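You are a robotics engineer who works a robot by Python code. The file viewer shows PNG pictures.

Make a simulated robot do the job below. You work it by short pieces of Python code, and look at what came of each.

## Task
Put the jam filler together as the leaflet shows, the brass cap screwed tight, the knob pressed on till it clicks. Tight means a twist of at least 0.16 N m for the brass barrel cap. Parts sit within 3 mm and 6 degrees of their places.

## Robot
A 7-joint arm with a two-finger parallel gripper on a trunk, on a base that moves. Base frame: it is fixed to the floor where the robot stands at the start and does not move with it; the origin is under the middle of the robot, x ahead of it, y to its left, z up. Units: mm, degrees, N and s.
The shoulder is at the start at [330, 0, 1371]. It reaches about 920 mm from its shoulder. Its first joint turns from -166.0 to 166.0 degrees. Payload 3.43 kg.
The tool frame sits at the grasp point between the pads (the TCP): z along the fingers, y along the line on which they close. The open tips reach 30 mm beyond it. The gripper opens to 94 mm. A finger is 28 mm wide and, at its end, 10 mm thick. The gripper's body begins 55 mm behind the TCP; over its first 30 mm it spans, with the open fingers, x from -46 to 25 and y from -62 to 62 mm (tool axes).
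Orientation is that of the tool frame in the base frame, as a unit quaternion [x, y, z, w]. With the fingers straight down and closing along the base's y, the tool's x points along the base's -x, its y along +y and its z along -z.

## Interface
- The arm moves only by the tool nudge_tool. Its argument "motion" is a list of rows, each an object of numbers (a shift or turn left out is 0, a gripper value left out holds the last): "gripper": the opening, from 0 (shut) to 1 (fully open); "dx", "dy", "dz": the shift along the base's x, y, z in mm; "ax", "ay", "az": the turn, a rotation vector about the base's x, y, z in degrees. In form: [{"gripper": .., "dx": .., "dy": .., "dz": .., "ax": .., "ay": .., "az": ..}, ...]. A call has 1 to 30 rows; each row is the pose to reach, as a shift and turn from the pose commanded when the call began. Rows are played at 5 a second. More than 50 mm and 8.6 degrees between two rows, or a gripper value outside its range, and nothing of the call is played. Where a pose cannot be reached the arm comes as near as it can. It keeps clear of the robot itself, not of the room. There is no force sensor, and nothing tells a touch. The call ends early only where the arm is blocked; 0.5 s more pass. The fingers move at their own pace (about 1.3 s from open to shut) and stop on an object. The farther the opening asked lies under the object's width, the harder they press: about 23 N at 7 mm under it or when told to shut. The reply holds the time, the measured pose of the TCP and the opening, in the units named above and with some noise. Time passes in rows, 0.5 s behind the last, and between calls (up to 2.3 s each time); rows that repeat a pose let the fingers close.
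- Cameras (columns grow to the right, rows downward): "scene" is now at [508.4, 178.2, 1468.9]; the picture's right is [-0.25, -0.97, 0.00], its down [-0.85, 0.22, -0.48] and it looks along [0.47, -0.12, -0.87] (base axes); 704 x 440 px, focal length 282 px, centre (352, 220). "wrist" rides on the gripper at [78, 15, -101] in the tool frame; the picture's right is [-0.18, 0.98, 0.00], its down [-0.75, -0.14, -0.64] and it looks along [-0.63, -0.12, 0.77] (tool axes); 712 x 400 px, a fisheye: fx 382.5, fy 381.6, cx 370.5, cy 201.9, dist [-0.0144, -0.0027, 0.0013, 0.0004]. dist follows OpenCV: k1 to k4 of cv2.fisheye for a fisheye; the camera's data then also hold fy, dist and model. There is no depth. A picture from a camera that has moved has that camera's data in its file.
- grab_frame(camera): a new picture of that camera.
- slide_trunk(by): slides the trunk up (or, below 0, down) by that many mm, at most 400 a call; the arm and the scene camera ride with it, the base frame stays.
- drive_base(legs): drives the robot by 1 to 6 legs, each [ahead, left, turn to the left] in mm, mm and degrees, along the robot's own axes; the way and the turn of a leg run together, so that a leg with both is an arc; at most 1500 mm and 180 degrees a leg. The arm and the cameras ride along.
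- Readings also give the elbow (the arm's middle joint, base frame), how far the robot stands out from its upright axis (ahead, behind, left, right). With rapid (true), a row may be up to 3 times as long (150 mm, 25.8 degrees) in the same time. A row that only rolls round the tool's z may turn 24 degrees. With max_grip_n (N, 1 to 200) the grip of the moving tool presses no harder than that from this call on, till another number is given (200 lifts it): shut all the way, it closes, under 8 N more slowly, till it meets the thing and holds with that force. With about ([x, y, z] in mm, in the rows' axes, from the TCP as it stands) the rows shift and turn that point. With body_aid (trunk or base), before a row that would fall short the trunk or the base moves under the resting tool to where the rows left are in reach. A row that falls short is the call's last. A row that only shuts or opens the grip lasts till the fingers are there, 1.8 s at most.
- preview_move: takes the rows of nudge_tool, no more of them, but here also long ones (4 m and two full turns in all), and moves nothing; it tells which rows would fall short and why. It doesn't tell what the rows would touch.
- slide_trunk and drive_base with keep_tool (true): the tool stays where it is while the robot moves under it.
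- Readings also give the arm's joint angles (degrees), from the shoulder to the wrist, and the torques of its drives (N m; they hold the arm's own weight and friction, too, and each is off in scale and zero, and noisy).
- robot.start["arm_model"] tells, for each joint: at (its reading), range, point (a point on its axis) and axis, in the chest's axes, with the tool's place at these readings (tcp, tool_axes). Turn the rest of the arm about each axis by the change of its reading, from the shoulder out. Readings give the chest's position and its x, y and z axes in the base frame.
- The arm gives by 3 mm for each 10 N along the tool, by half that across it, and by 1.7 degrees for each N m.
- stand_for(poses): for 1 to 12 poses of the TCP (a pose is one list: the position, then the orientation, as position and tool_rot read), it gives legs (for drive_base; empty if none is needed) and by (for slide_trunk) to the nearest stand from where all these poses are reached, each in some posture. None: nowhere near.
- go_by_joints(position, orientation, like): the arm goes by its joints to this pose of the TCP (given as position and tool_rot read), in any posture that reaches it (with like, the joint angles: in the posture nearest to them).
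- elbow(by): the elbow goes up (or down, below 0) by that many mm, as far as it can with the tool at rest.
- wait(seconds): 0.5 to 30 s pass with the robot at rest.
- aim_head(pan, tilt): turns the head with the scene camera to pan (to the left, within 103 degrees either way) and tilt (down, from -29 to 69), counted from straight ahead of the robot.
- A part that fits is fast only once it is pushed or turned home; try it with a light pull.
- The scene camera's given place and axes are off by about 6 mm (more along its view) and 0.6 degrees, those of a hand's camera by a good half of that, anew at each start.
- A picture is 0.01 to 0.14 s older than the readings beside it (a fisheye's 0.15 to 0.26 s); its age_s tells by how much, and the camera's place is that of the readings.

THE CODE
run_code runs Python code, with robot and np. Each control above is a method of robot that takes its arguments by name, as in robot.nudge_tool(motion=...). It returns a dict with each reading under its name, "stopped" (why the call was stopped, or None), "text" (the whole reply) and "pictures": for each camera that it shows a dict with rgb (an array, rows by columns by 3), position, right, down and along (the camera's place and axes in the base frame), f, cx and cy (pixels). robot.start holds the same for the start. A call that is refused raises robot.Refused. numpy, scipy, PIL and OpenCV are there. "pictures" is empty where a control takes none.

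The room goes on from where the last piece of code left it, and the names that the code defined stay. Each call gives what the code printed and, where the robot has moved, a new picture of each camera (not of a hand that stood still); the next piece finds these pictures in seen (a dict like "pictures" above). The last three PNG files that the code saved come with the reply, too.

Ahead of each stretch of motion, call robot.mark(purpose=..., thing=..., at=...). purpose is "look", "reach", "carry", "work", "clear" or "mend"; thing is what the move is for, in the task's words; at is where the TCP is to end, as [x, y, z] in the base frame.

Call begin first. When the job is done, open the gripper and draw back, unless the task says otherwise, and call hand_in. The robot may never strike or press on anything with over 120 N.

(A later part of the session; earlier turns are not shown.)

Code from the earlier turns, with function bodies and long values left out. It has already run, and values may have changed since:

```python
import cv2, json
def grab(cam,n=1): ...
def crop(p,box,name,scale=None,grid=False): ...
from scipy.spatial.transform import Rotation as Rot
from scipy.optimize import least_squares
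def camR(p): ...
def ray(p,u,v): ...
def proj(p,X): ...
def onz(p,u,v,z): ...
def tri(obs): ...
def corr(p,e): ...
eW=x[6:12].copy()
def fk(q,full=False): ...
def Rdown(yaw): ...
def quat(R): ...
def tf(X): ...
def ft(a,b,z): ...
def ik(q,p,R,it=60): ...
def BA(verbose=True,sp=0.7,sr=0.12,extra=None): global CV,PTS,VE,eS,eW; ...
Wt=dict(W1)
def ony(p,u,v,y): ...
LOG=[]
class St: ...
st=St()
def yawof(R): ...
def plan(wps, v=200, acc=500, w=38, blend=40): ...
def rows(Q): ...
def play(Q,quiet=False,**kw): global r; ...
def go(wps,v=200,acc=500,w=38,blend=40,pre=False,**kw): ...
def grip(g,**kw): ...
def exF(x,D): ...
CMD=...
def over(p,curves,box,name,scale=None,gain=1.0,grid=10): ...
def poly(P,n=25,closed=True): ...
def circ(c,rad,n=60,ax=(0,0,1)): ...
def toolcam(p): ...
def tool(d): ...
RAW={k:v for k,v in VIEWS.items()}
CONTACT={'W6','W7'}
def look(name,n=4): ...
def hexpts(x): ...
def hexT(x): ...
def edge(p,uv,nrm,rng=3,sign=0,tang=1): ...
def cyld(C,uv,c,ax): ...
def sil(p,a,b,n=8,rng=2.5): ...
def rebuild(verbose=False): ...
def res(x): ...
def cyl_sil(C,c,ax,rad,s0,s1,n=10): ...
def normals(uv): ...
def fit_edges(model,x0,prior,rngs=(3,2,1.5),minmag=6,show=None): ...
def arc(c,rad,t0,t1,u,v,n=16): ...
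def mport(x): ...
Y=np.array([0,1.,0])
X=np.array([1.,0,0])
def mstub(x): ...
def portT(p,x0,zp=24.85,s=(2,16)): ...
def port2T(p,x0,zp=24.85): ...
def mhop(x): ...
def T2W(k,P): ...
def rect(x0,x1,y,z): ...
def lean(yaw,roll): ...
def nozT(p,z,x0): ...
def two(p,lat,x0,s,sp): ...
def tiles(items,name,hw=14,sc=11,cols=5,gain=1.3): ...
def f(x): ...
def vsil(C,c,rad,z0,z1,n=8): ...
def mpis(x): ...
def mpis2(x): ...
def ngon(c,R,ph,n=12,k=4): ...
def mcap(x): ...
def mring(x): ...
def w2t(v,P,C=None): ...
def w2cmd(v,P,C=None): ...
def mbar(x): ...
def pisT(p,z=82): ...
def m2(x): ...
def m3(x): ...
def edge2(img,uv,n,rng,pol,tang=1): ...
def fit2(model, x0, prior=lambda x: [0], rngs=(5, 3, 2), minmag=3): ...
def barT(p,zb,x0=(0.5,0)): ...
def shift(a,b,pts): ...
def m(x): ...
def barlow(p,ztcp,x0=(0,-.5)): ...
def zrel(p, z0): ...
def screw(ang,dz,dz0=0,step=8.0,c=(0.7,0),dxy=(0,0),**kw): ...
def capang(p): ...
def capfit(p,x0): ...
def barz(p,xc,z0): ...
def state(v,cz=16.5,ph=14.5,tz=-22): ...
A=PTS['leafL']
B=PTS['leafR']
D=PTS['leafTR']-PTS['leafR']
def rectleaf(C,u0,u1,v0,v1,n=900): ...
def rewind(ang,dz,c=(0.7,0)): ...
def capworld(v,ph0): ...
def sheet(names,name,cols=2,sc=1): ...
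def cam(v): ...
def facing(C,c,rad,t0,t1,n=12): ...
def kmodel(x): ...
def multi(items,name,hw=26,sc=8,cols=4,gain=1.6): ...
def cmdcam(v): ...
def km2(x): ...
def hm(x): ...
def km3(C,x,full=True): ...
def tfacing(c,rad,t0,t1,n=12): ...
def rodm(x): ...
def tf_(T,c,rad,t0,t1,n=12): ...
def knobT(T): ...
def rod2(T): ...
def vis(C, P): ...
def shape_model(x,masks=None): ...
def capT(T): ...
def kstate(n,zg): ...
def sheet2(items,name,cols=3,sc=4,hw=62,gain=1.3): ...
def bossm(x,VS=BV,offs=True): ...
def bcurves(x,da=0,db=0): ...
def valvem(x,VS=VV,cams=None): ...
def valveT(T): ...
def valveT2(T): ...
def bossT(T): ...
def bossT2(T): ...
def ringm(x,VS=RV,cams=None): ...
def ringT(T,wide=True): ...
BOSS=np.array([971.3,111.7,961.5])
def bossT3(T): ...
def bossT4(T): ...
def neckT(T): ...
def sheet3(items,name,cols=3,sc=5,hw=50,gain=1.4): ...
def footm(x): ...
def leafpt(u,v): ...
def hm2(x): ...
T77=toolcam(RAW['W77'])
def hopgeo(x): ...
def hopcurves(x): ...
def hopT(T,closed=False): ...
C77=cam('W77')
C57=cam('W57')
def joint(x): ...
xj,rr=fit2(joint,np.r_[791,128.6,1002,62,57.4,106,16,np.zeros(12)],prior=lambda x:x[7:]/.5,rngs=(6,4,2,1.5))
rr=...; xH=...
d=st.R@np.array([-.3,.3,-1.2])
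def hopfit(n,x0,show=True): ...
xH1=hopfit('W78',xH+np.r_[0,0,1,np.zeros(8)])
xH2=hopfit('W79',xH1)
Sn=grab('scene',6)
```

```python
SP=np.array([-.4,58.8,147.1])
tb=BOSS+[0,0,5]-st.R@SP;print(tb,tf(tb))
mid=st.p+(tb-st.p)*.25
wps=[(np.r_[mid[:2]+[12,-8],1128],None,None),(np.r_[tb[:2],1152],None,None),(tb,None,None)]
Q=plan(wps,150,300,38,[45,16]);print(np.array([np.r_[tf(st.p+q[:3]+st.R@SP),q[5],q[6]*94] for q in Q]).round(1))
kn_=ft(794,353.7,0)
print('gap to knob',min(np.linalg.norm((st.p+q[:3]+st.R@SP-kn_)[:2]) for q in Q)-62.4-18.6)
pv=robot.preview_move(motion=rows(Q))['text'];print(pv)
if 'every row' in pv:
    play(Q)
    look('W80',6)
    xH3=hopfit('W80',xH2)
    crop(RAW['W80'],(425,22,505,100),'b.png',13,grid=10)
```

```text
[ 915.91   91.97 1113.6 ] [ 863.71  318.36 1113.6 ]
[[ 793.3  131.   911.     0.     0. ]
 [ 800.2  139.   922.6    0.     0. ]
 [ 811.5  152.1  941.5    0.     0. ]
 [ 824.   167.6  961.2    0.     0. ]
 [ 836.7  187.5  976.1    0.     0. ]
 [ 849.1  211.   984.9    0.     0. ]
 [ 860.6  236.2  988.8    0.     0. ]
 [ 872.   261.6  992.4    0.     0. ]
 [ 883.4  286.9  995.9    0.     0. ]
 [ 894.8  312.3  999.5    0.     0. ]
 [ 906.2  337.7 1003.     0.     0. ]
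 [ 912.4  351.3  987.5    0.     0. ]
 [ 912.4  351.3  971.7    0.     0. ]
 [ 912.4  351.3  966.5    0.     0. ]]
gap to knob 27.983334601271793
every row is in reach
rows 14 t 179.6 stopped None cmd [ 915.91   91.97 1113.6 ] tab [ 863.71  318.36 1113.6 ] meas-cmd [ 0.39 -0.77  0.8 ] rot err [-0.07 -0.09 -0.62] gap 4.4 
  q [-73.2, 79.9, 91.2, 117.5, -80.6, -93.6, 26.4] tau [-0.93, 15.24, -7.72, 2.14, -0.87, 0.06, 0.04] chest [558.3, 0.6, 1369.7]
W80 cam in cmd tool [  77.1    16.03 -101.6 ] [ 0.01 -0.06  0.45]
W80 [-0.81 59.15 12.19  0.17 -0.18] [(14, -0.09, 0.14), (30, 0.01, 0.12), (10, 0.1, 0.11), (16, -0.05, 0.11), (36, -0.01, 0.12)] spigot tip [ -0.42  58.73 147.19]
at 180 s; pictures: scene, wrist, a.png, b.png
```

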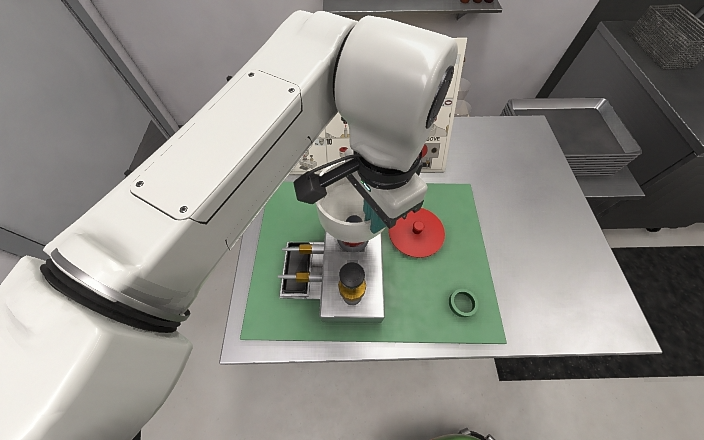

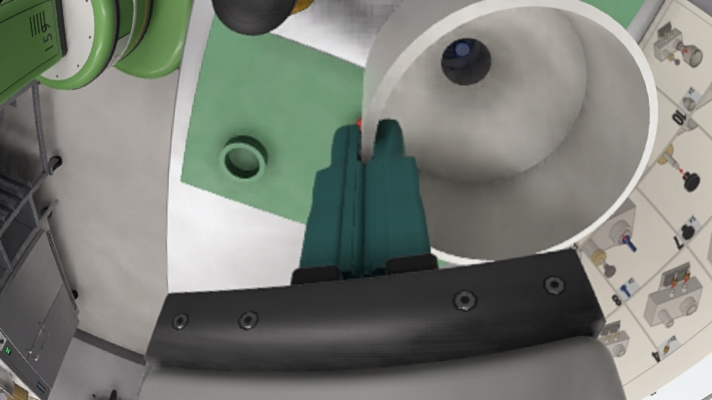

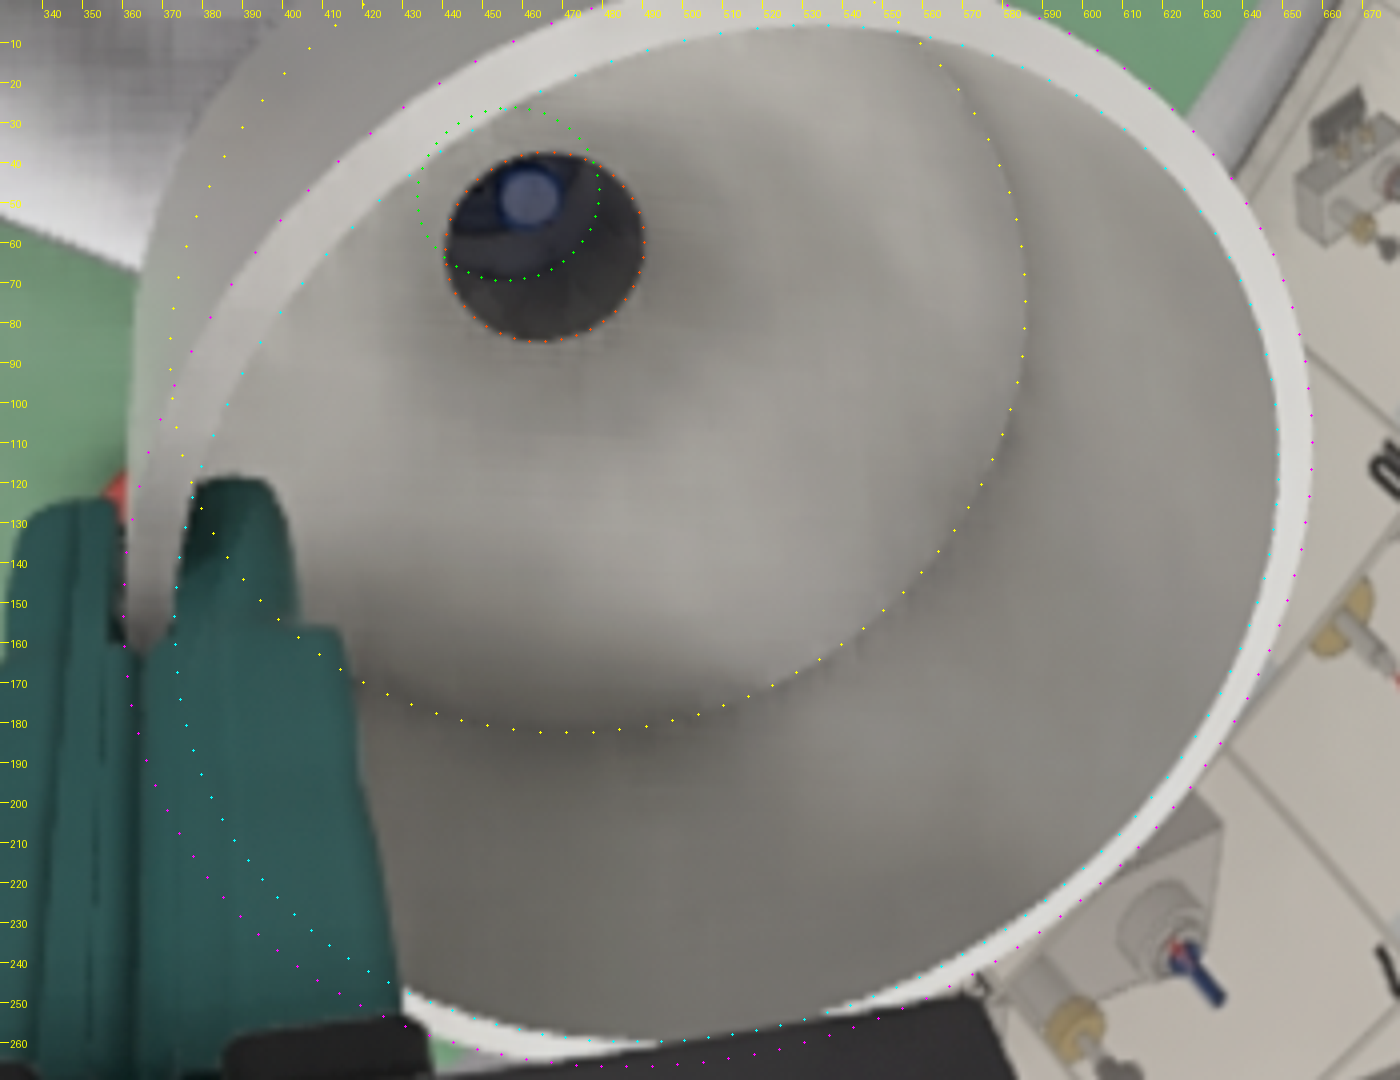

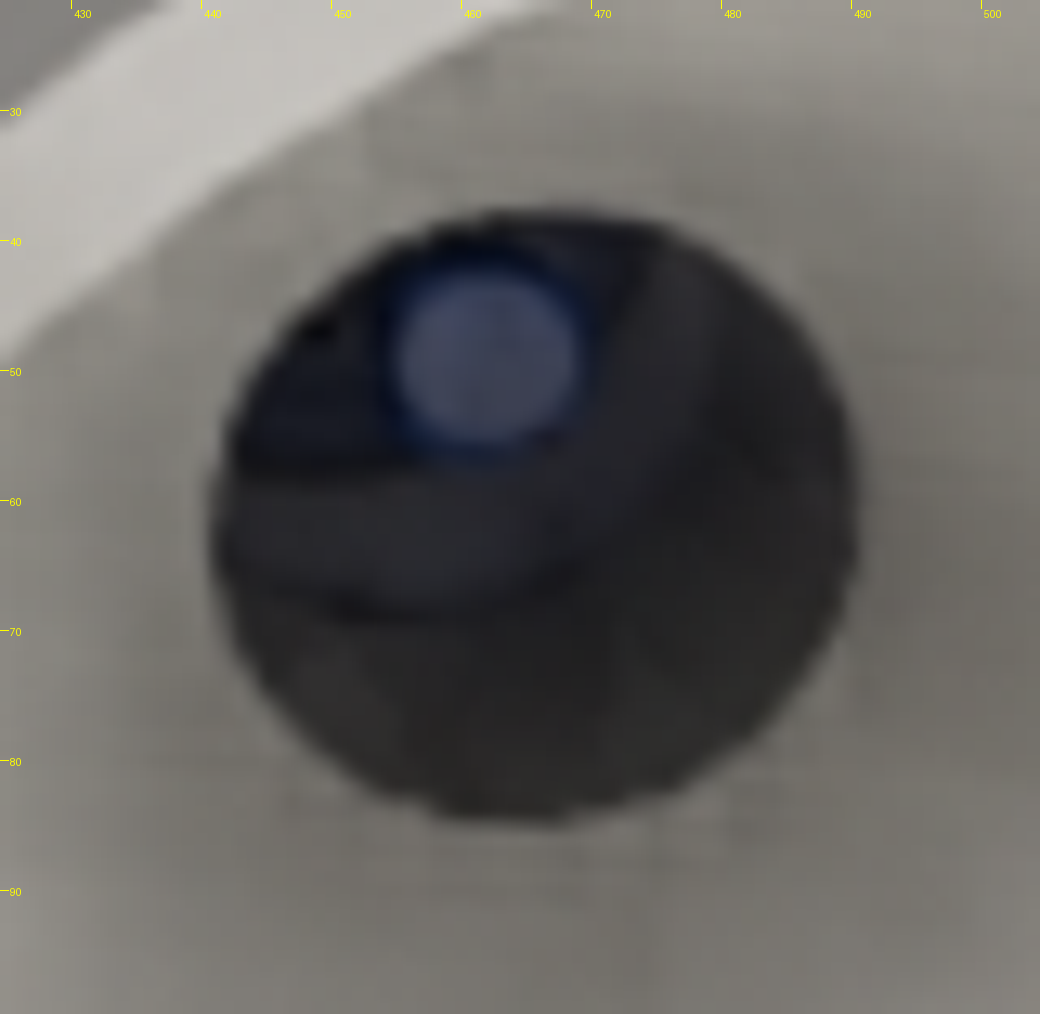

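```python
T76=toolcam(RAW['W76']);T80=toolcam(RAW['W80'])
xN,rr=fit2(neckT(T76),[-.5,.4,28,23.4,21.3],prior=lambda x:[(x[3]-23.42)/.01],rngs=(3,2,1.5));print('neck W76',xN)
def vtop(T,z,x0,R0=4.8):
    return fit2(lambda x:[(T,circ([x[0],x[1],z],x[2],20),np.array([x[0],x[1],z]),-1,[1,0,0])],[x0[0],x0[1],R0],rngs=(3,2,1.5))
for dz in (13.9,14.4,14.9):
    v76,rr=vtop(T76,xN[2]-dz,onz(T76,373,180,xN[2]-dz));print('valve W76',dz,v76,rr)
v76,rr=vtop(T76,xN[2]-14.4,onz(T76,373,180,xN[2]-14.4))
voff=CMD['W76'][1]@np.r_[v76[:2]-xN[:2],0];print('valve-boss base',voff)
for z in (137.3,138.3,139.3):
    v80,rr=vtop(T80,z,onz(T80,461.9,48.9,z));print('valve W80',z,v80,rr,'boss in tool',v80[:2]-(st.R.T@voff)[:2])
# cone edge of the boss bore seen through the outlet
c=np.array([*(vtop(T80,138.3,onz(T80,461.9,48.9,138.3))[0][:2]-(st.R.T@voff)[:2]),152.7])
over(T80,[circ(c,21.3,60),circ(c+[0,0,25.7],21.3,60),hopcurves(xH3)[4],circ(c+[0,0,35.6],13.5,40)],(425,22,505,100),'a.png',13,gain=2)
print(c)
Sn=grab('scene',8);crop(Sn,(310,190,400,270),'b.png',12,grid=10)
```

```text
neck W76 [-0.6   0.19 27.74 23.42 21.36]
valve W76 13.9 [-2.42  0.45  4.64] [(20, -0.08, 0.33)]
valve W76 14.4 [-2.03  0.51  4.61] [(20, -0.01, 0.33)]
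valve W76 14.9 [-1.67  0.57  4.59] [(20, -0.05, 0.32)]
valve-boss base [ 0.07 -1.47 -0.  ]
valve W80 137.3 [ 1.99 60.36  4.47] [(20, 0.0, 0.1)] boss in tool [ 3.39 60.8 ]
valve W80 138.3 [ 1.66 60.57  4.48] [(20, -0.01, 0.1)] boss in tool [ 3.06 61.01]
valve W80 139.3 [ 1.31 60.74  4.51] [(20, 0.01, 0.09)] boss in tool [ 2.71 61.18]
[  3.06  61.01 152.7 ]
at 180 s; pictures: a.png, b.png
```

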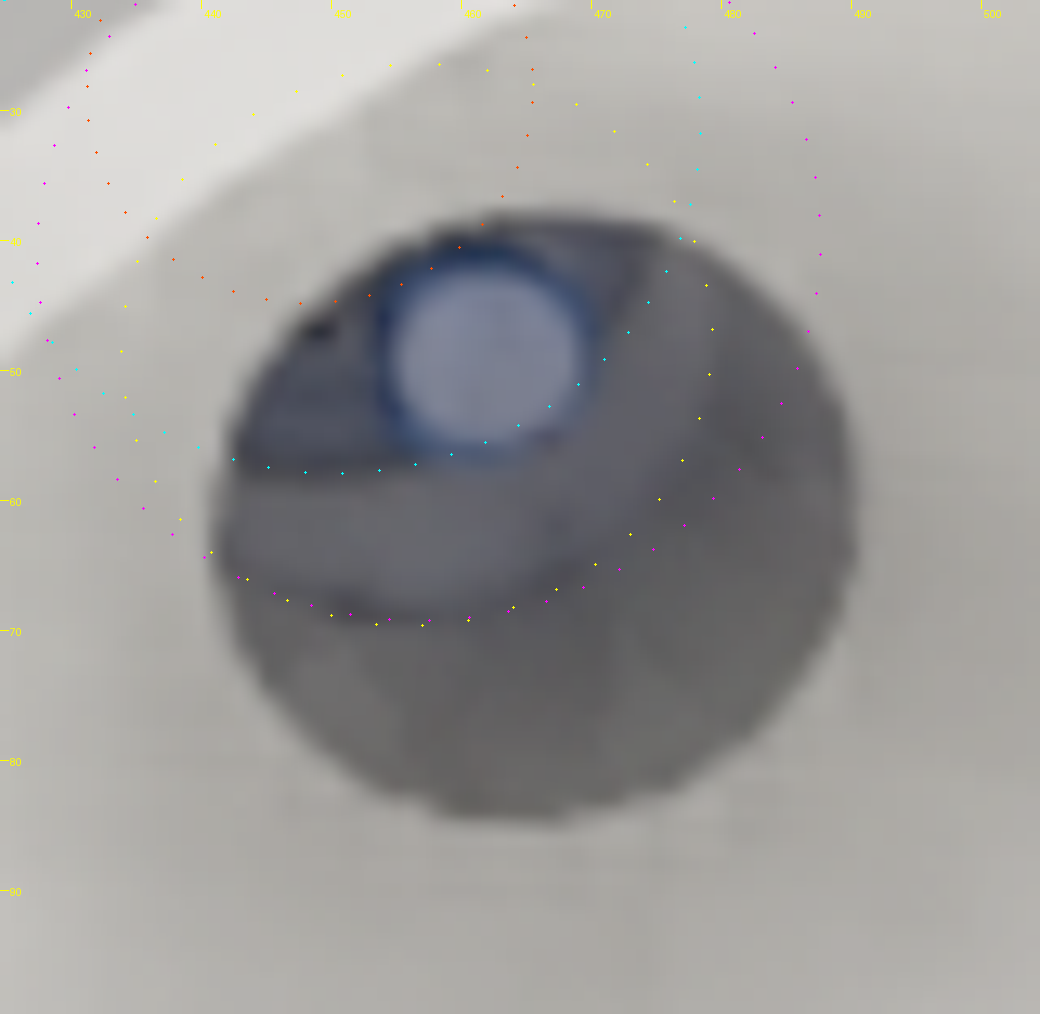

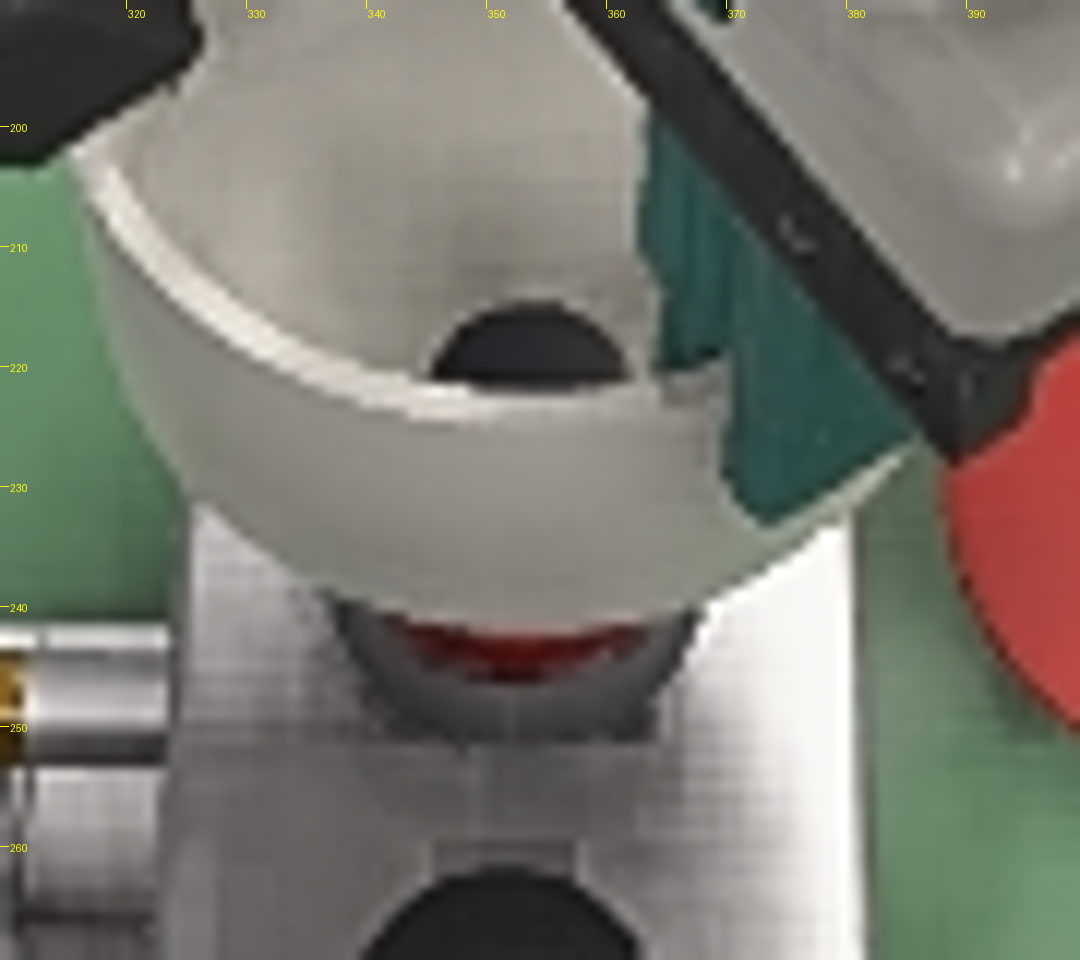

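```python
T67=toolcam(RAW['W67'])
p=onz(T67,370.7,162.3,21.2)
for z in (20.7,21.2,21.7):
    print('W67 top',z,vtop(T67,z,p)[0])
v76,_=vtop(T76,xN[2]-16.1,onz(T76,373,180,xN[2]-16.1));print(v76)
voff=CMD['W76'][1]@np.r_[v76[:2]-xN[:2],0];print('voff',voff)
def darkline(T,P,rng=3):
    img=T['rgb'].astype(float).mean(2);uv=proj(T,P);N=normals(uv);o=[]
    from scipy.ndimage import map_coordinates
    for a,n in zip(uv,N):
        s=np.linspace(-rng,rng,25);val=np.mean([map_coordinates(img,[a[1]+s*n[1]+k*n[0]*.7,a[0]+s*n[0]-k*n[1]*.7],order=3) for k in(-1,0,1)],0)
        o.append(a+n*s[np.argmin(val)])
    return np.array(o)
def bossfromline(T,c,t0t1,z):
    P=np.vstack([arc([c[0],c[1],z],21.3,a,b,X,Y,6) for a,b in t0t1]);q=darkline(T,P)
    W=np.array([onz(T,u,v,z) for u,v in q]);s=least_squares(lambda x:np.linalg.norm(W[:,:2]-x,axis=1)-21.3,c[:2],loss='soft_l1',f_scale=.3);return s.x,s.fun.round(1),q
for d_ in (24,25,26,27):
    print('W76 depth',d_,bossfromline(T76,xN,[(115,160)],xN[2]+d_)[:2])
for z in (177.6,178.6,179.6):
    print('W80',z,bossfromline(T80,np.array([2.8,60.5]),[(175,205),(100,120)],z)[:2])
def bossintool(n,zn):
    T=toolcam(RAW[n]);img=T['rgb'].astype(float);sub=cv2.GaussianBlur(img[35:80,440:490,2],(0,0),3)
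    m=cv2.GaussianBlur((img[35:80,440:490,2]-img[35:80,440:490,0]*.75),(0,0),3);j,i=np.unravel_index(m.argmax(),m.shape)
    v,rr=vtop(T,zn-16.1,onz(T,440+i,35+j,zn-16.1));return v[:2]-(CMD[n][1].T@voff)[:2],v[2],rr
print(bossintool('W80',152.9))
over(T76,[circ([xN[0],xN[1],xN[2]+d_],21.3,70) for d_ in(23,25.7,28)],(305,95,440,205),'a.png',9,gain=1.8)
```

```text
W67 top 20.7 [ 1.5  -0.08  4.4 ]
W67 top 21.2 [ 1.16 -0.14  4.41]
W67 top 21.7 [ 0.84 -0.2   4.42]
[-0.79  0.72  4.54]
voff [ 0.49 -0.28 -0.  ]
W76 depth 24 (array([ 0.78, -0.57]), array([-0.2,  0.3, -0.1, -0.1,  0.2, -0.1]))
W76 depth 25 (array([ 0.7 , -0.51]), array([-0.3,  0.6, -0. , -0.2,  0.6, -0.2]))
W76 depth 26 (array([ 0.28, -0.53]), array([-0.3,  0.6,  0.1, -0.5,  0.8, -0.2]))
W76 depth 27 (array([-0.79, -0.82]), array([-0.1,  0.5, -0. , -1.1,  0.6, -0.1]))
W80 177.6 (array([ 4.01, 59.87]), array([ 0. , -0. , -0.1,  0. , -0.1,  2.5,  2.3,  0.9,  0.6, -0.5, -1.3, -1. ]))
W80 178.6 (array([ 3.75, 60.04]), array([-0.1, -0.1, -0.1,  0.2, -0.1,  2.4,  2.2,  0.9,  0.9, -0.4, -1.4, -0.9]))
W80 179.6 (array([ 3.38, 60.39]), array([-0. , -0.1, -0.1,  0.1, -0.1,  2.1,  1.8,  0.8,  1.1, -0.5, -1.3, -1.2]))
(array([ 2.59, 59.9 ]), np.float64(4.466525480280326), [(20, -0.01, 0.08)])
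at 180 s; pictures: a.png
```

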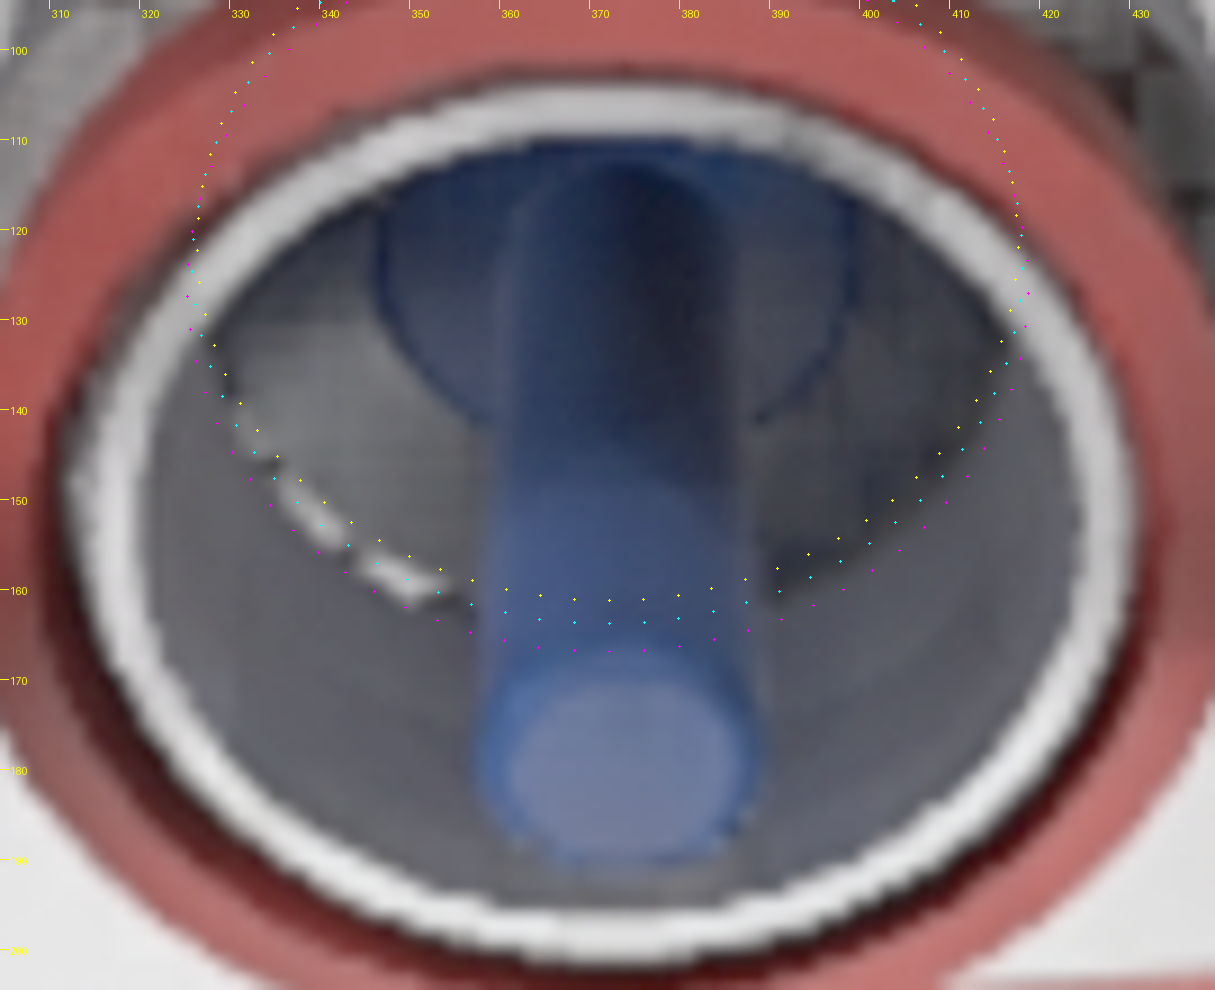

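```python
d=st.R@np.array([3.1,1.15,0])
play([[d[0]*.6,d[1]*.6,-1,0,0,0,0],[d[0],d[1],-2.5,0,0,0,0],[d[0],d[1],-3.3,0,0,0,0]])
look('W81',6)
xH4=hopfit('W81',xH3,False)
print(bossintool('W81',149.6))
crop(RAW['W81'],(425,22,505,100),'b.png',10,grid=10)
```

```text
rows 3 t 180.5 stopped None cmd [ 915.93   95.27 1110.3 ] tab [ 862.9   321.57 1110.3 ] meas-cmd [-0.43 -1.87  0.7 ] rot err [-0.07 -0.09 -0.62] gap 4.4 
  q [-73.7, 79.7, 91.6, 117.3, -80.1, -93.3, 27.1] tau [0.29, 14.85, -7.29, 1.09, -0.76, 0.0, -0.02] chest [558.3, 0.5, 1369.6]
W81 cam in cmd tool [  77.83   14.89 -100.7 ] [ 0.12 -0.04  0.51]
W81 [-0.81 59.16 12.2   0.16 -0.18] [(14, -0.04, 0.16), (30, 0.01, 0.12), (10, 0.05, 0.15), (16, -0.04, 0.11), (36, 0.0, 0.12)] spigot tip [ -0.42  58.74 147.2 ]
(array([-2.72, 59.1 ]), np.float64(4.507662300371072), [(20, -0.01, 0.19)])
at 181 s; pictures: scene, wrist, b.png
```

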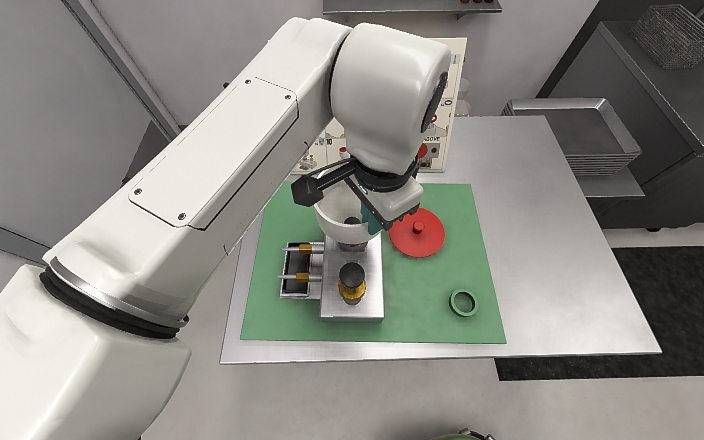

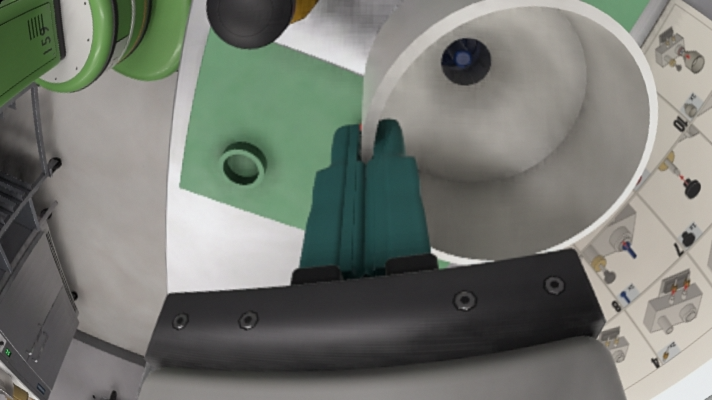

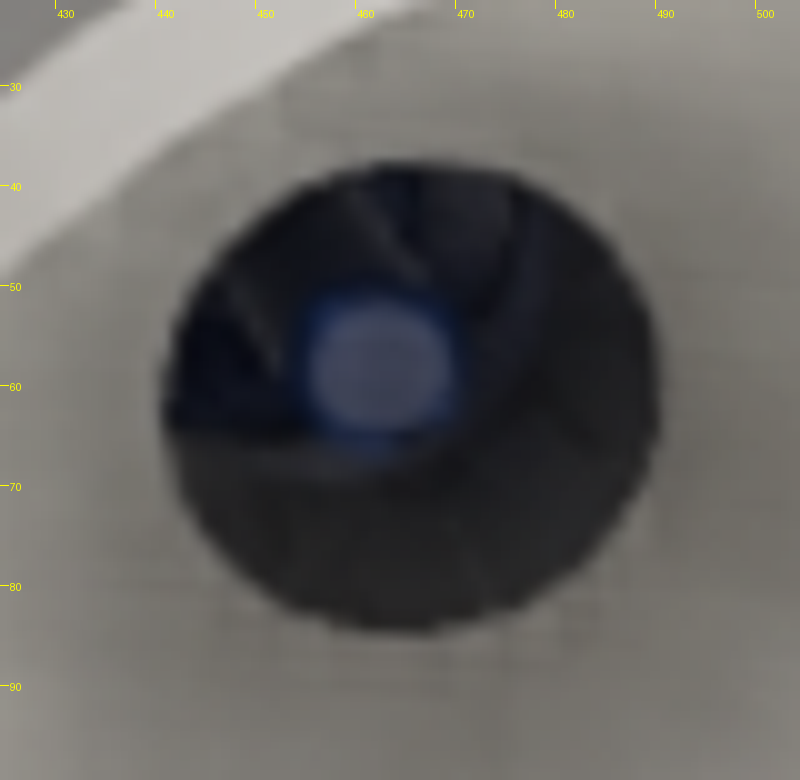

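```python
C80=cmdcam('W80')
pts={'stand':((244,157),884),'matcorner':((182,180),866),'logo':((47,40),330),'bolt':((82,42),330),'knob':((250,28),1056),'chair':((47,143),60),'valve':((462,49),977.3)}
L={}
for k,((u,v),z) in pts.items(): L[k]=((u,v),onz(C80,u,v,z))
nrm=np.cross(B-A,D)
for k,(u,v) in {'l1':(690,180),'l2':(628,240),'l3':(678,120),'l4':(672,300),'l5':(690,55)}.items():
    d_=ray(C80,u,v);L[k]=((u,v),C80['position']+d_*((A-C80['position'])@nrm)/(d_@nrm))
g0=cv2.cvtColor(RAW['W80']['rgb'],cv2.COLOR_RGB2GRAY);
def flow(n,keys):
    g1=cv2.cvtColor(RAW[n]['rgb'],cv2.COLOR_RGB2GRAY)
    p0=np.array([L[k][0] for k in keys],np.float32);p1,s_,e=cv2.calcOpticalFlowPyrLK(g0,g1,p0,None,winSize=(21,21),maxLevel=2);return p0,p1
keys=[k for k in L if k not in('valve','knob')]
def motion(n):
    p0,p1=flow(n,keys)
    def camat(x):
        p,R=CMD['W80'];q=dict(C80);R2=R@Rot.from_rotvec(np.radians(x[3:])).as_matrix();CT=corr(Wt,eW)
        q['position']=p+R@x[:3]+R2@CT['position'];q['right'],q['down'],q['along']=(R2@camR(CT)).T;return q
    P=np.array([L[k][1] for k in keys])
    s=least_squares(lambda x:(proj(camat(x),P)-p1).ravel(),np.zeros(6),loss='soft_l1',f_scale=.3)
    print(dict(zip(keys,(p1-p0).round(1).tolist())));print(n,'tool moved',s.x,'cmd',CMD['W80'][1].T@(CMD[n][0]-CMD['W80'][0]),'res',s.fun.round(1))
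    sp=np.array([-.42,58.7,147.2]);print('spigot moved',s.x[:3]+Rot.from_rotvec(np.radians(s.x[3:])).apply(sp)-sp)
motion('W81')
```

```text
{'stand': [-1.100000023841858, 6.800000190734863], 'matcorner': [-1.2000000476837158, 6.0], 'logo': [-1.7000000476837158, 3.0999999046325684], 'bolt': [-1.5, 2.9000000953674316], 'chair': [-0.800000011920929, 1.5], 'l1': [0.800000011920929, 6.800000190734863], 'l2': [0.10000000149011612, 6.5], 'l3': [1.2999999523162842, 6.400000095367432], 'l4': [-0.30000001192092896, 6.599999904632568], 'l5': [1.7999999523162842, 5.699999809265137]}
W81 tool moved [ 4.59  1.13  6.18 -0.09 -0.04  0.03] cmd [3.1  1.15 3.3 ] res [-0.1  0.1  0.   0.2  0.2 -0.6  0.  -0.4 -0.1  0.4  0.  -0.   0.  -0.  -0.1 -0.   0.  -0.1 -0.   0. ]
spigot moved [4.46 1.37 6.09]
at 181 s; pictures: none, as the robot has not moved
```

```python
for i in range(3):
    g=robot.grab_frame(camera='wrist');print({k:v for k,v in g.items() if k in('t','position','tool_rot')},g['pictures']['wrist'].get('age_s'),g['text'][:200])
look('W82',8)
motion('W82')
for zn in (146.5,147.5,148.5,149.6):print(zn,bossintool('W82',zn))
print(LOG[-2]['r']['position'],LOG[-2]['r']['t'],LOG[-1]['r']['position'],LOG[-1]['r']['t'])
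print(RAW['W80']['position'],RAW['W81']['position'],RAW['W82']['position'])
```

```text
{} 0.189 taken
{} 0.189 taken
{} 0.189 taken
W82 cam in cmd tool [  77.83   14.89 -100.7 ] [ 0.12 -0.04  0.51]
{'stand': [-1.100000023841858, 7.099999904632568], 'matcorner': [-1.0, 5.800000190734863], 'logo': [-1.7000000476837158, 3.0999999046325684], 'bolt': [-1.5, 3.0], 'chair': [-0.699999988079071, 2.5], 'l1': [0.800000011920929, 6.800000190734863], 'l2': [0.0, 6.400000095367432], 'l3': [1.2999999523162842, 6.400000095367432], 'l4': [-0.4000000059604645, 6.400000095367432], 'l5': [1.7999999523162842, 5.699999809265137]}
W82 tool moved [ 4.75  1.06  6.08 -0.12 -0.01  0.06] cmd [3.1  1.15 3.3 ] res [ 0.   0.1 -0.   0.8  0.2 -0.2  0.  -0.1 -0.1 -0.2 -0.  -0.1  0.2  0.  -0.2 -0.1  0.2  0.  -0.2 -0. ]
spigot moved [4.67 1.36 5.96]
146.5 (array([-1.6 , 58.53]), np.float64(4.441677057256292), [(20, -0.05, 0.19)])
147.5 (array([-1.95, 58.72]), np.float64(4.4475325492816316), [(20, -0.03, 0.17)])
148.5 (array([-2.31, 58.9 ]), np.float64(4.478649838313846), [(20, -0.01, 0.18)])
149.6 (array([-2.72, 59.11]), np.float64(4.500879647616816), [(20, -0.03, 0.18)])
[916.3, 91.2, 1114.4] 179.6 [915.5, 93.4, 1111.0] 180.5
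[ 904.6  169.9 1215.2] [ 903.3  173.5 1211. ] [ 903.3  173.5 1211. ]
at 181 s; pictures: none, as the robot has not moved
```

```python
d=st.R@np.array([-1.9,.3,0])
play([[d[0],d[1],-.3,0,0,0,0],[d[0],d[1],-.6,0,0,0,0]])
look('W83',6)
motion('W83')
print(bossintool('W83',148.7))
crop(RAW['W83'],(425,22,505,100),'b.png',10,grid=10)
```

```text
rows 2 t 181.1 stopped None cmd [ 916.86   93.59 1109.7 ] tab [ 864.22  320.17 1109.7 ] meas-cmd [ 1.04 -0.59 -0.5 ] rot err [-0.07 -0.09 -0.62] gap 4.4 
  q [-73.4, 79.6, 91.7, 117.1, -80.0, -93.3, 27.0] tau [-0.93, 15.4, -7.87, 1.65, -0.84, 0.01, 0.11] chest [558.4, 0.5, 1369.6]
W83 cam in cmd tool [  77.65   15.64 -101.9 ] [-0.13  0.04  0.57]
{'stand': [-1.7000000476837158, 7.5], 'matcorner': [-1.5, 6.099999904632568], 'logo': [-2.200000047683716, 3.0999999046325684], 'bolt': [-1.7999999523162842, 3.0], 'chair': [-0.800000011920929, 3.200000047683716], 'l1': [1.7000000476837158, 7.400000095367432], 'l2': [0.699999988079071, 7.199999809265137], 'l3': [2.200000047683716, 6.800000190734863], 'l4': [0.4000000059604645, 7.199999809265137], 'l5': [2.799999952316284, 5.900000095367432]}
W83 tool moved [ 4.22  1.    7.58 -0.12  0.01  0.05] cmd [1.2  1.45 3.9 ] res [ 0.1  0.2 -0.2  0.9  0.4 -0.2  0.  -0.  -0.2 -0.8 -0.  -0.1  0.2 -0.  -0.2 -0.1  0.2  0.1 -0.2 -0. ]
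spigot moved [4.19 1.3  7.46]
(array([-2.43, 59.28]), np.float64(4.522278018394099), [(20, -0.0, 0.14)])
at 181 s; pictures: scene, wrist, b.png
```

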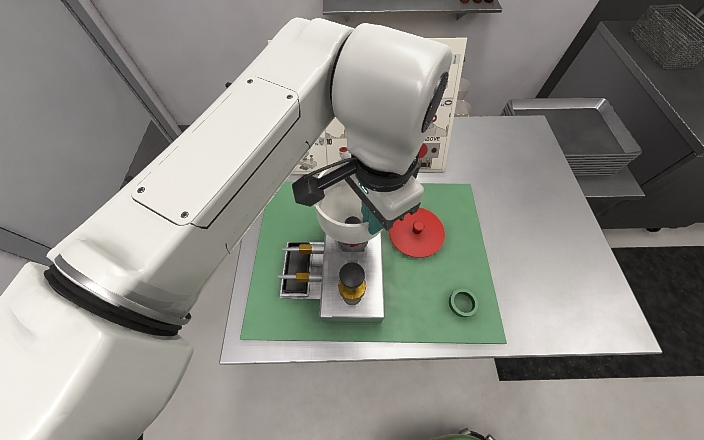

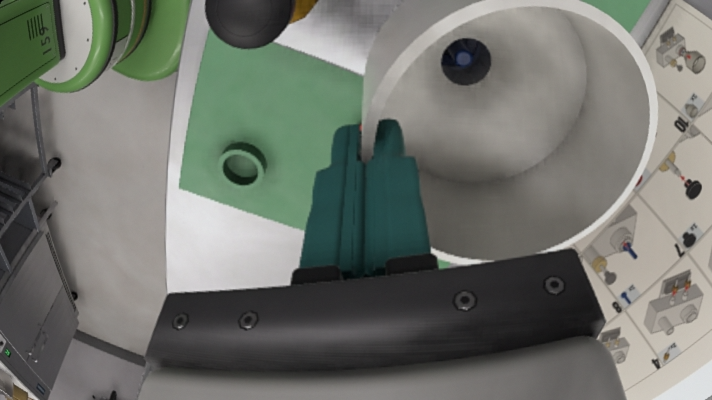

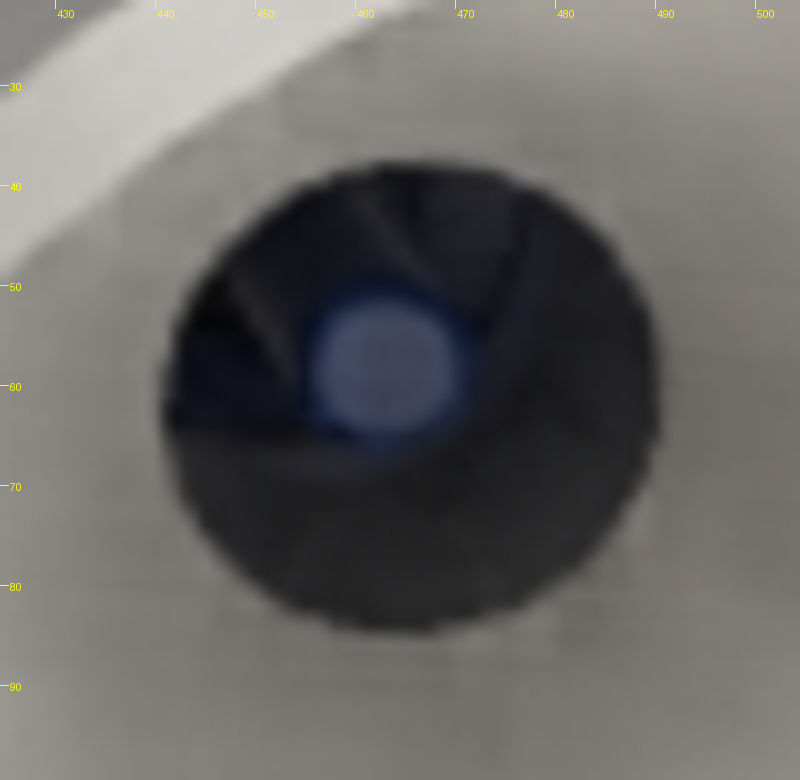

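```python
d=st.R@np.array([-1.7,.4,0])
play([[d[0]*.6,d[1]*.6,0,0,0,0,0],[d[0],d[1],-.2,0,0,0,0],[d[0],d[1],-.5,0,0,0,0]])
look('W84',6)
motion('W84')
print(bossintool('W84',148.2))
xH4=hopfit('W84',xH3,False)
```

```text
rows 3 t 181.8 stopped None cmd [ 917.82   92.13 1109.2 ] tab [ 865.52  319.   1109.2 ] meas-cmd [-0.42 -0.23  2.3 ] rot err [-0.07 -0.09 -0.62] gap 4.4 
  q [-73.2, 79.6, 91.6, 117.0, -80.0, -93.3, 26.9] tau [-0.58, 15.45, -7.87, 1.62, -0.77, 0.12, 0.19] chest [558.3, 0.5, 1369.6]
W84 cam in cmd tool [  77.85   15.55 -101.2 ] [ 0.01 -0.11  0.54]
{'stand': [-3.0, 5.099999904632568], 'matcorner': [-2.9000000953674316, 4.5], 'logo': [-2.5999999046325684, 2.0999999046325684], 'bolt': [-2.4000000953674316, 2.0], 'chair': [-1.2999999523162842, 1.2999999523162842], 'l1': [1.7999999523162842, 5.5], 'l2': [0.800000011920929, 5.699999809265137], 'l3': [2.0999999046325684, 4.699999809265137], 'l4': [0.699999988079071, 6.199999809265137], 'l5': [2.5999999046325684, 3.700000047683716]}
W84 tool moved [ 1.57  1.66  7.4  -0.09 -0.04 -0.01] cmd [-0.5   1.85  4.4 ] res [-0.   0.2 -0.1  0.4  0.4 -0.4  0.1 -0.4 -0.2  0.2  0.  -0.1  0.1 -0.1 -0.  -0.   0.  -0.1 -0.   0. ]
spigot moved [1.49 1.89 7.31]
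(array([ 0.39, 58.46]), np.float64(4.501388284665949), [(20, -0.01, 0.13)])
W84 [-0.81 59.15 12.2   0.17 -0.19] [(14, -0.05, 0.15), (30, 0.01, 0.13), (10, 0.05, 0.11), (16, 0.0, 0.09), (36, 0.0, 0.13)] spigot tip [ -0.42  58.71 147.2 ]
at 182 s; pictures: scene, wrist
```

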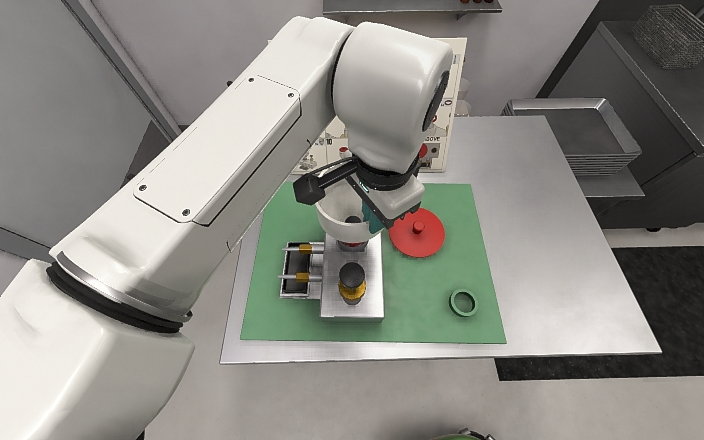

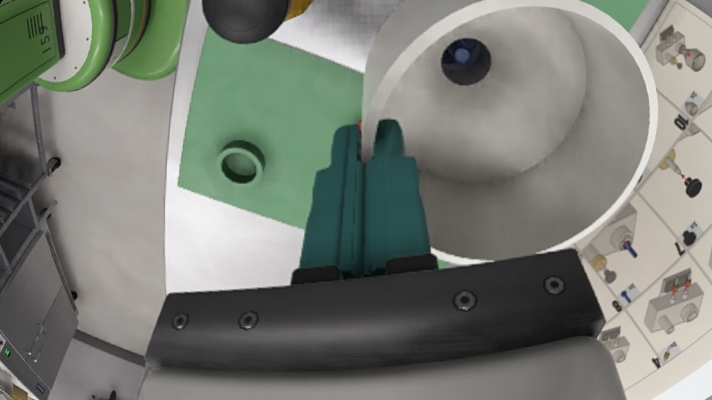

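```python
d=st.R@np.array([.8,-.15,0])
play([[d[0],d[1],-.3,0,0,0,0],[d[0],d[1],-1.5,0,0,0,0],[d[0],d[1],-3,0,0,0,0],[d[0],d[1],-4.2,0,0,0,0],[d[0],d[1],-5,0,0,0,0]])
look('W85',6)
motion('W85')
print(bossintool('W85',143.5))
xH5=hopfit('W85',xH3,False)
```

```text
rows 5 t 183.0 stopped None cmd [ 917.4    92.83 1104.2 ] tab [ 864.94  319.57 1104.2 ] meas-cmd [ 0.1  -0.63  0.7 ] rot err [-0.07 -0.09 -0.62] gap 4.4 
  q [-73.3, 79.1, 92.1, 117.0, -79.4, -93.0, 26.9] tau [-0.09, 15.31, -7.45, 1.72, -0.79, 0.09, 0.1] chest [558.3, 0.5, 1369.6]
W85 cam in cmd tool [  78.04   15.31 -101.7 ] [ 0.03 -0.03  0.56]
{'stand': [-3.0999999046325684, 8.300000190734863], 'matcorner': [-3.5, 6.599999904632568], 'logo': [-3.700000047683716, 2.9000000953674316], 'bolt': [-3.299999952316284, 2.9000000953674316], 'chair': [-1.5, 3.5999999046325684], 'l1': [4.5, 8.199999809265137], 'l2': [2.799999952316284, 8.399999618530273], 'l3': [5.0, 6.900000095367432], 'l4': [2.700000047683716, 9.0], 'l5': [5.599999904632568, 5.400000095367432]}
W85 tool moved [ 2.53  0.83 12.1  -0.14 -0.11  0.1 ] cmd [0.3 1.7 9.4] res [-0.1  0.1 -0.   1.3  0.5 -0.   0.1 -0.1 -0.3 -1.1 -0.1 -0.1  0.3 -0.1 -0.1  0.   0.2  0.  -0.1  0. ]
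spigot moved [ 2.15  1.19 11.96]
(array([ 0.22, 59.04]), np.float64(4.479333512289209), [(20, -0.02, 0.14)])
W85 [-0.81 59.14 12.19  0.17 -0.19] [(14, -0.02, 0.15), (30, 0.01, 0.14), (10, 0.04, 0.14), (16, -0.01, 0.1), (36, 0.0, 0.13)] spigot tip [ -0.4   58.69 147.18]
at 183 s; pictures: scene, wrist
```

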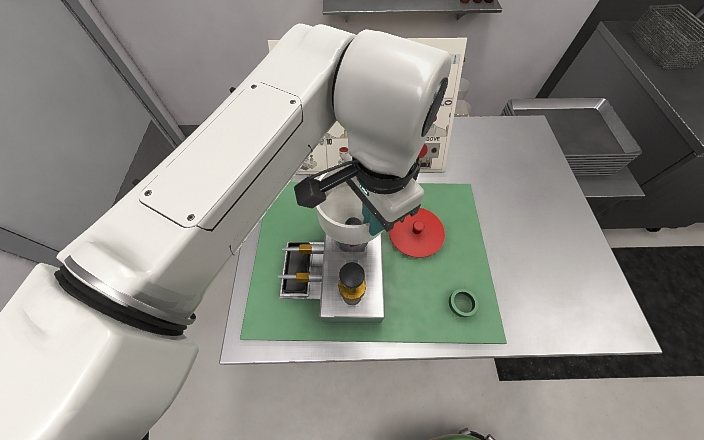

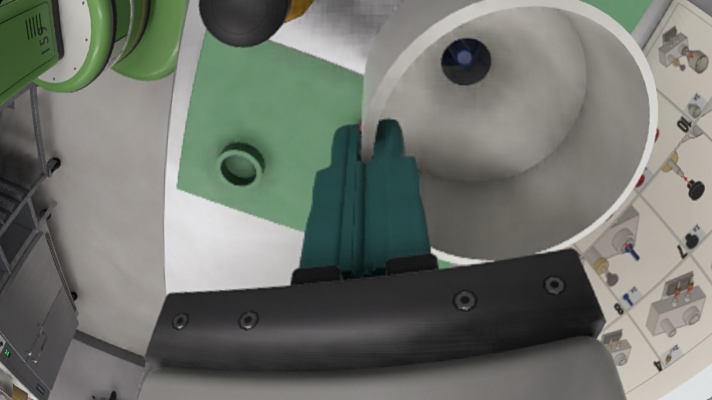

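```python
d=st.R@np.array([.3,.2,0])
play([[d[0],d[1],-z,0,0,0,0] for z in (2.5,7,12,16,18.3,19.5)])
look('W86',6);CONTACT.add('W86') if isinstance(CONTACT,set) else CONTACT.append('W86')
motion('W86')
xH6=hopfit('W86',xH3,True)
try: print(bossintool('W86',125.7))
except Exception as e: print(e)
crop(RAW['W86'],(425,22,505,100),'b.png',10,grid=10)
```

```text
rows 6 t 184.5 stopped None cmd [ 917.49   93.18 1084.7 ] tab [ 864.94  319.93 1084.7 ] meas-cmd [-0.79 -1.78  2.9 ] rot err [ 0.03 -0.16 -0.62] gap 4.4 
  q [-73.5, 77.7, 93.8, 116.7, -77.2, -92.1, 27.3] tau [-0.73, 13.17, -5.09, 1.09, 0.1, 0.16, 0.15] chest [557.9, 0.5, 1369.9]
W86 cam in cmd tool [  77.03   14.43 -104.9 ] [-0.12 -0.06  0.55]
{'stand': [-8.199999809265137, 17.399999618530273], 'matcorner': [-9.300000190734863, 15.899999618530273], 'logo': [-9.399999618530273, 6.300000190734863], 'bolt': [-8.300000190734863, 5.800000190734863], 'chair': [-4.300000190734863, 6.199999809265137], 'l1': [-13.399999618530273, -7.800000190734863], 'l2': [9.199999809265137, 19.5], 'l3': [14.0, 15.199999809265137], 'l4': [9.0, 21.100000381469727], 'l5': [15.600000381469727, 11.399999618530273]}
W86 tool moved [ 1.8   0.28 29.35 -0.39  0.    0.07] cmd [ 0.6  1.9 28.9] res [-0.1  0.9 -0.2  1.5  1.5 -0.5  0.4 -0.1 -0.8 -0.4 26.2 25.7  0.2 -0.3 -0.5 -0.2  0.2 -0.3 -0.8  0. ]
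spigot moved [ 1.73  1.27 28.95]
W86 [-0.8  59.12 12.12  0.17 -0.06] [(14, -0.02, 0.14), (30, 0.0, 0.09), (10, 0.13, 0.2), (16, 0.0, 0.19), (36, 0.01, 0.16)] spigot tip [ -0.39  58.97 147.12]
(array([ 0.58, 58.86]), np.float64(4.5525366955814155), [(20, 0.02, 0.15)])
at 185 s; pictures: scene, wrist, a.png, b.png
```

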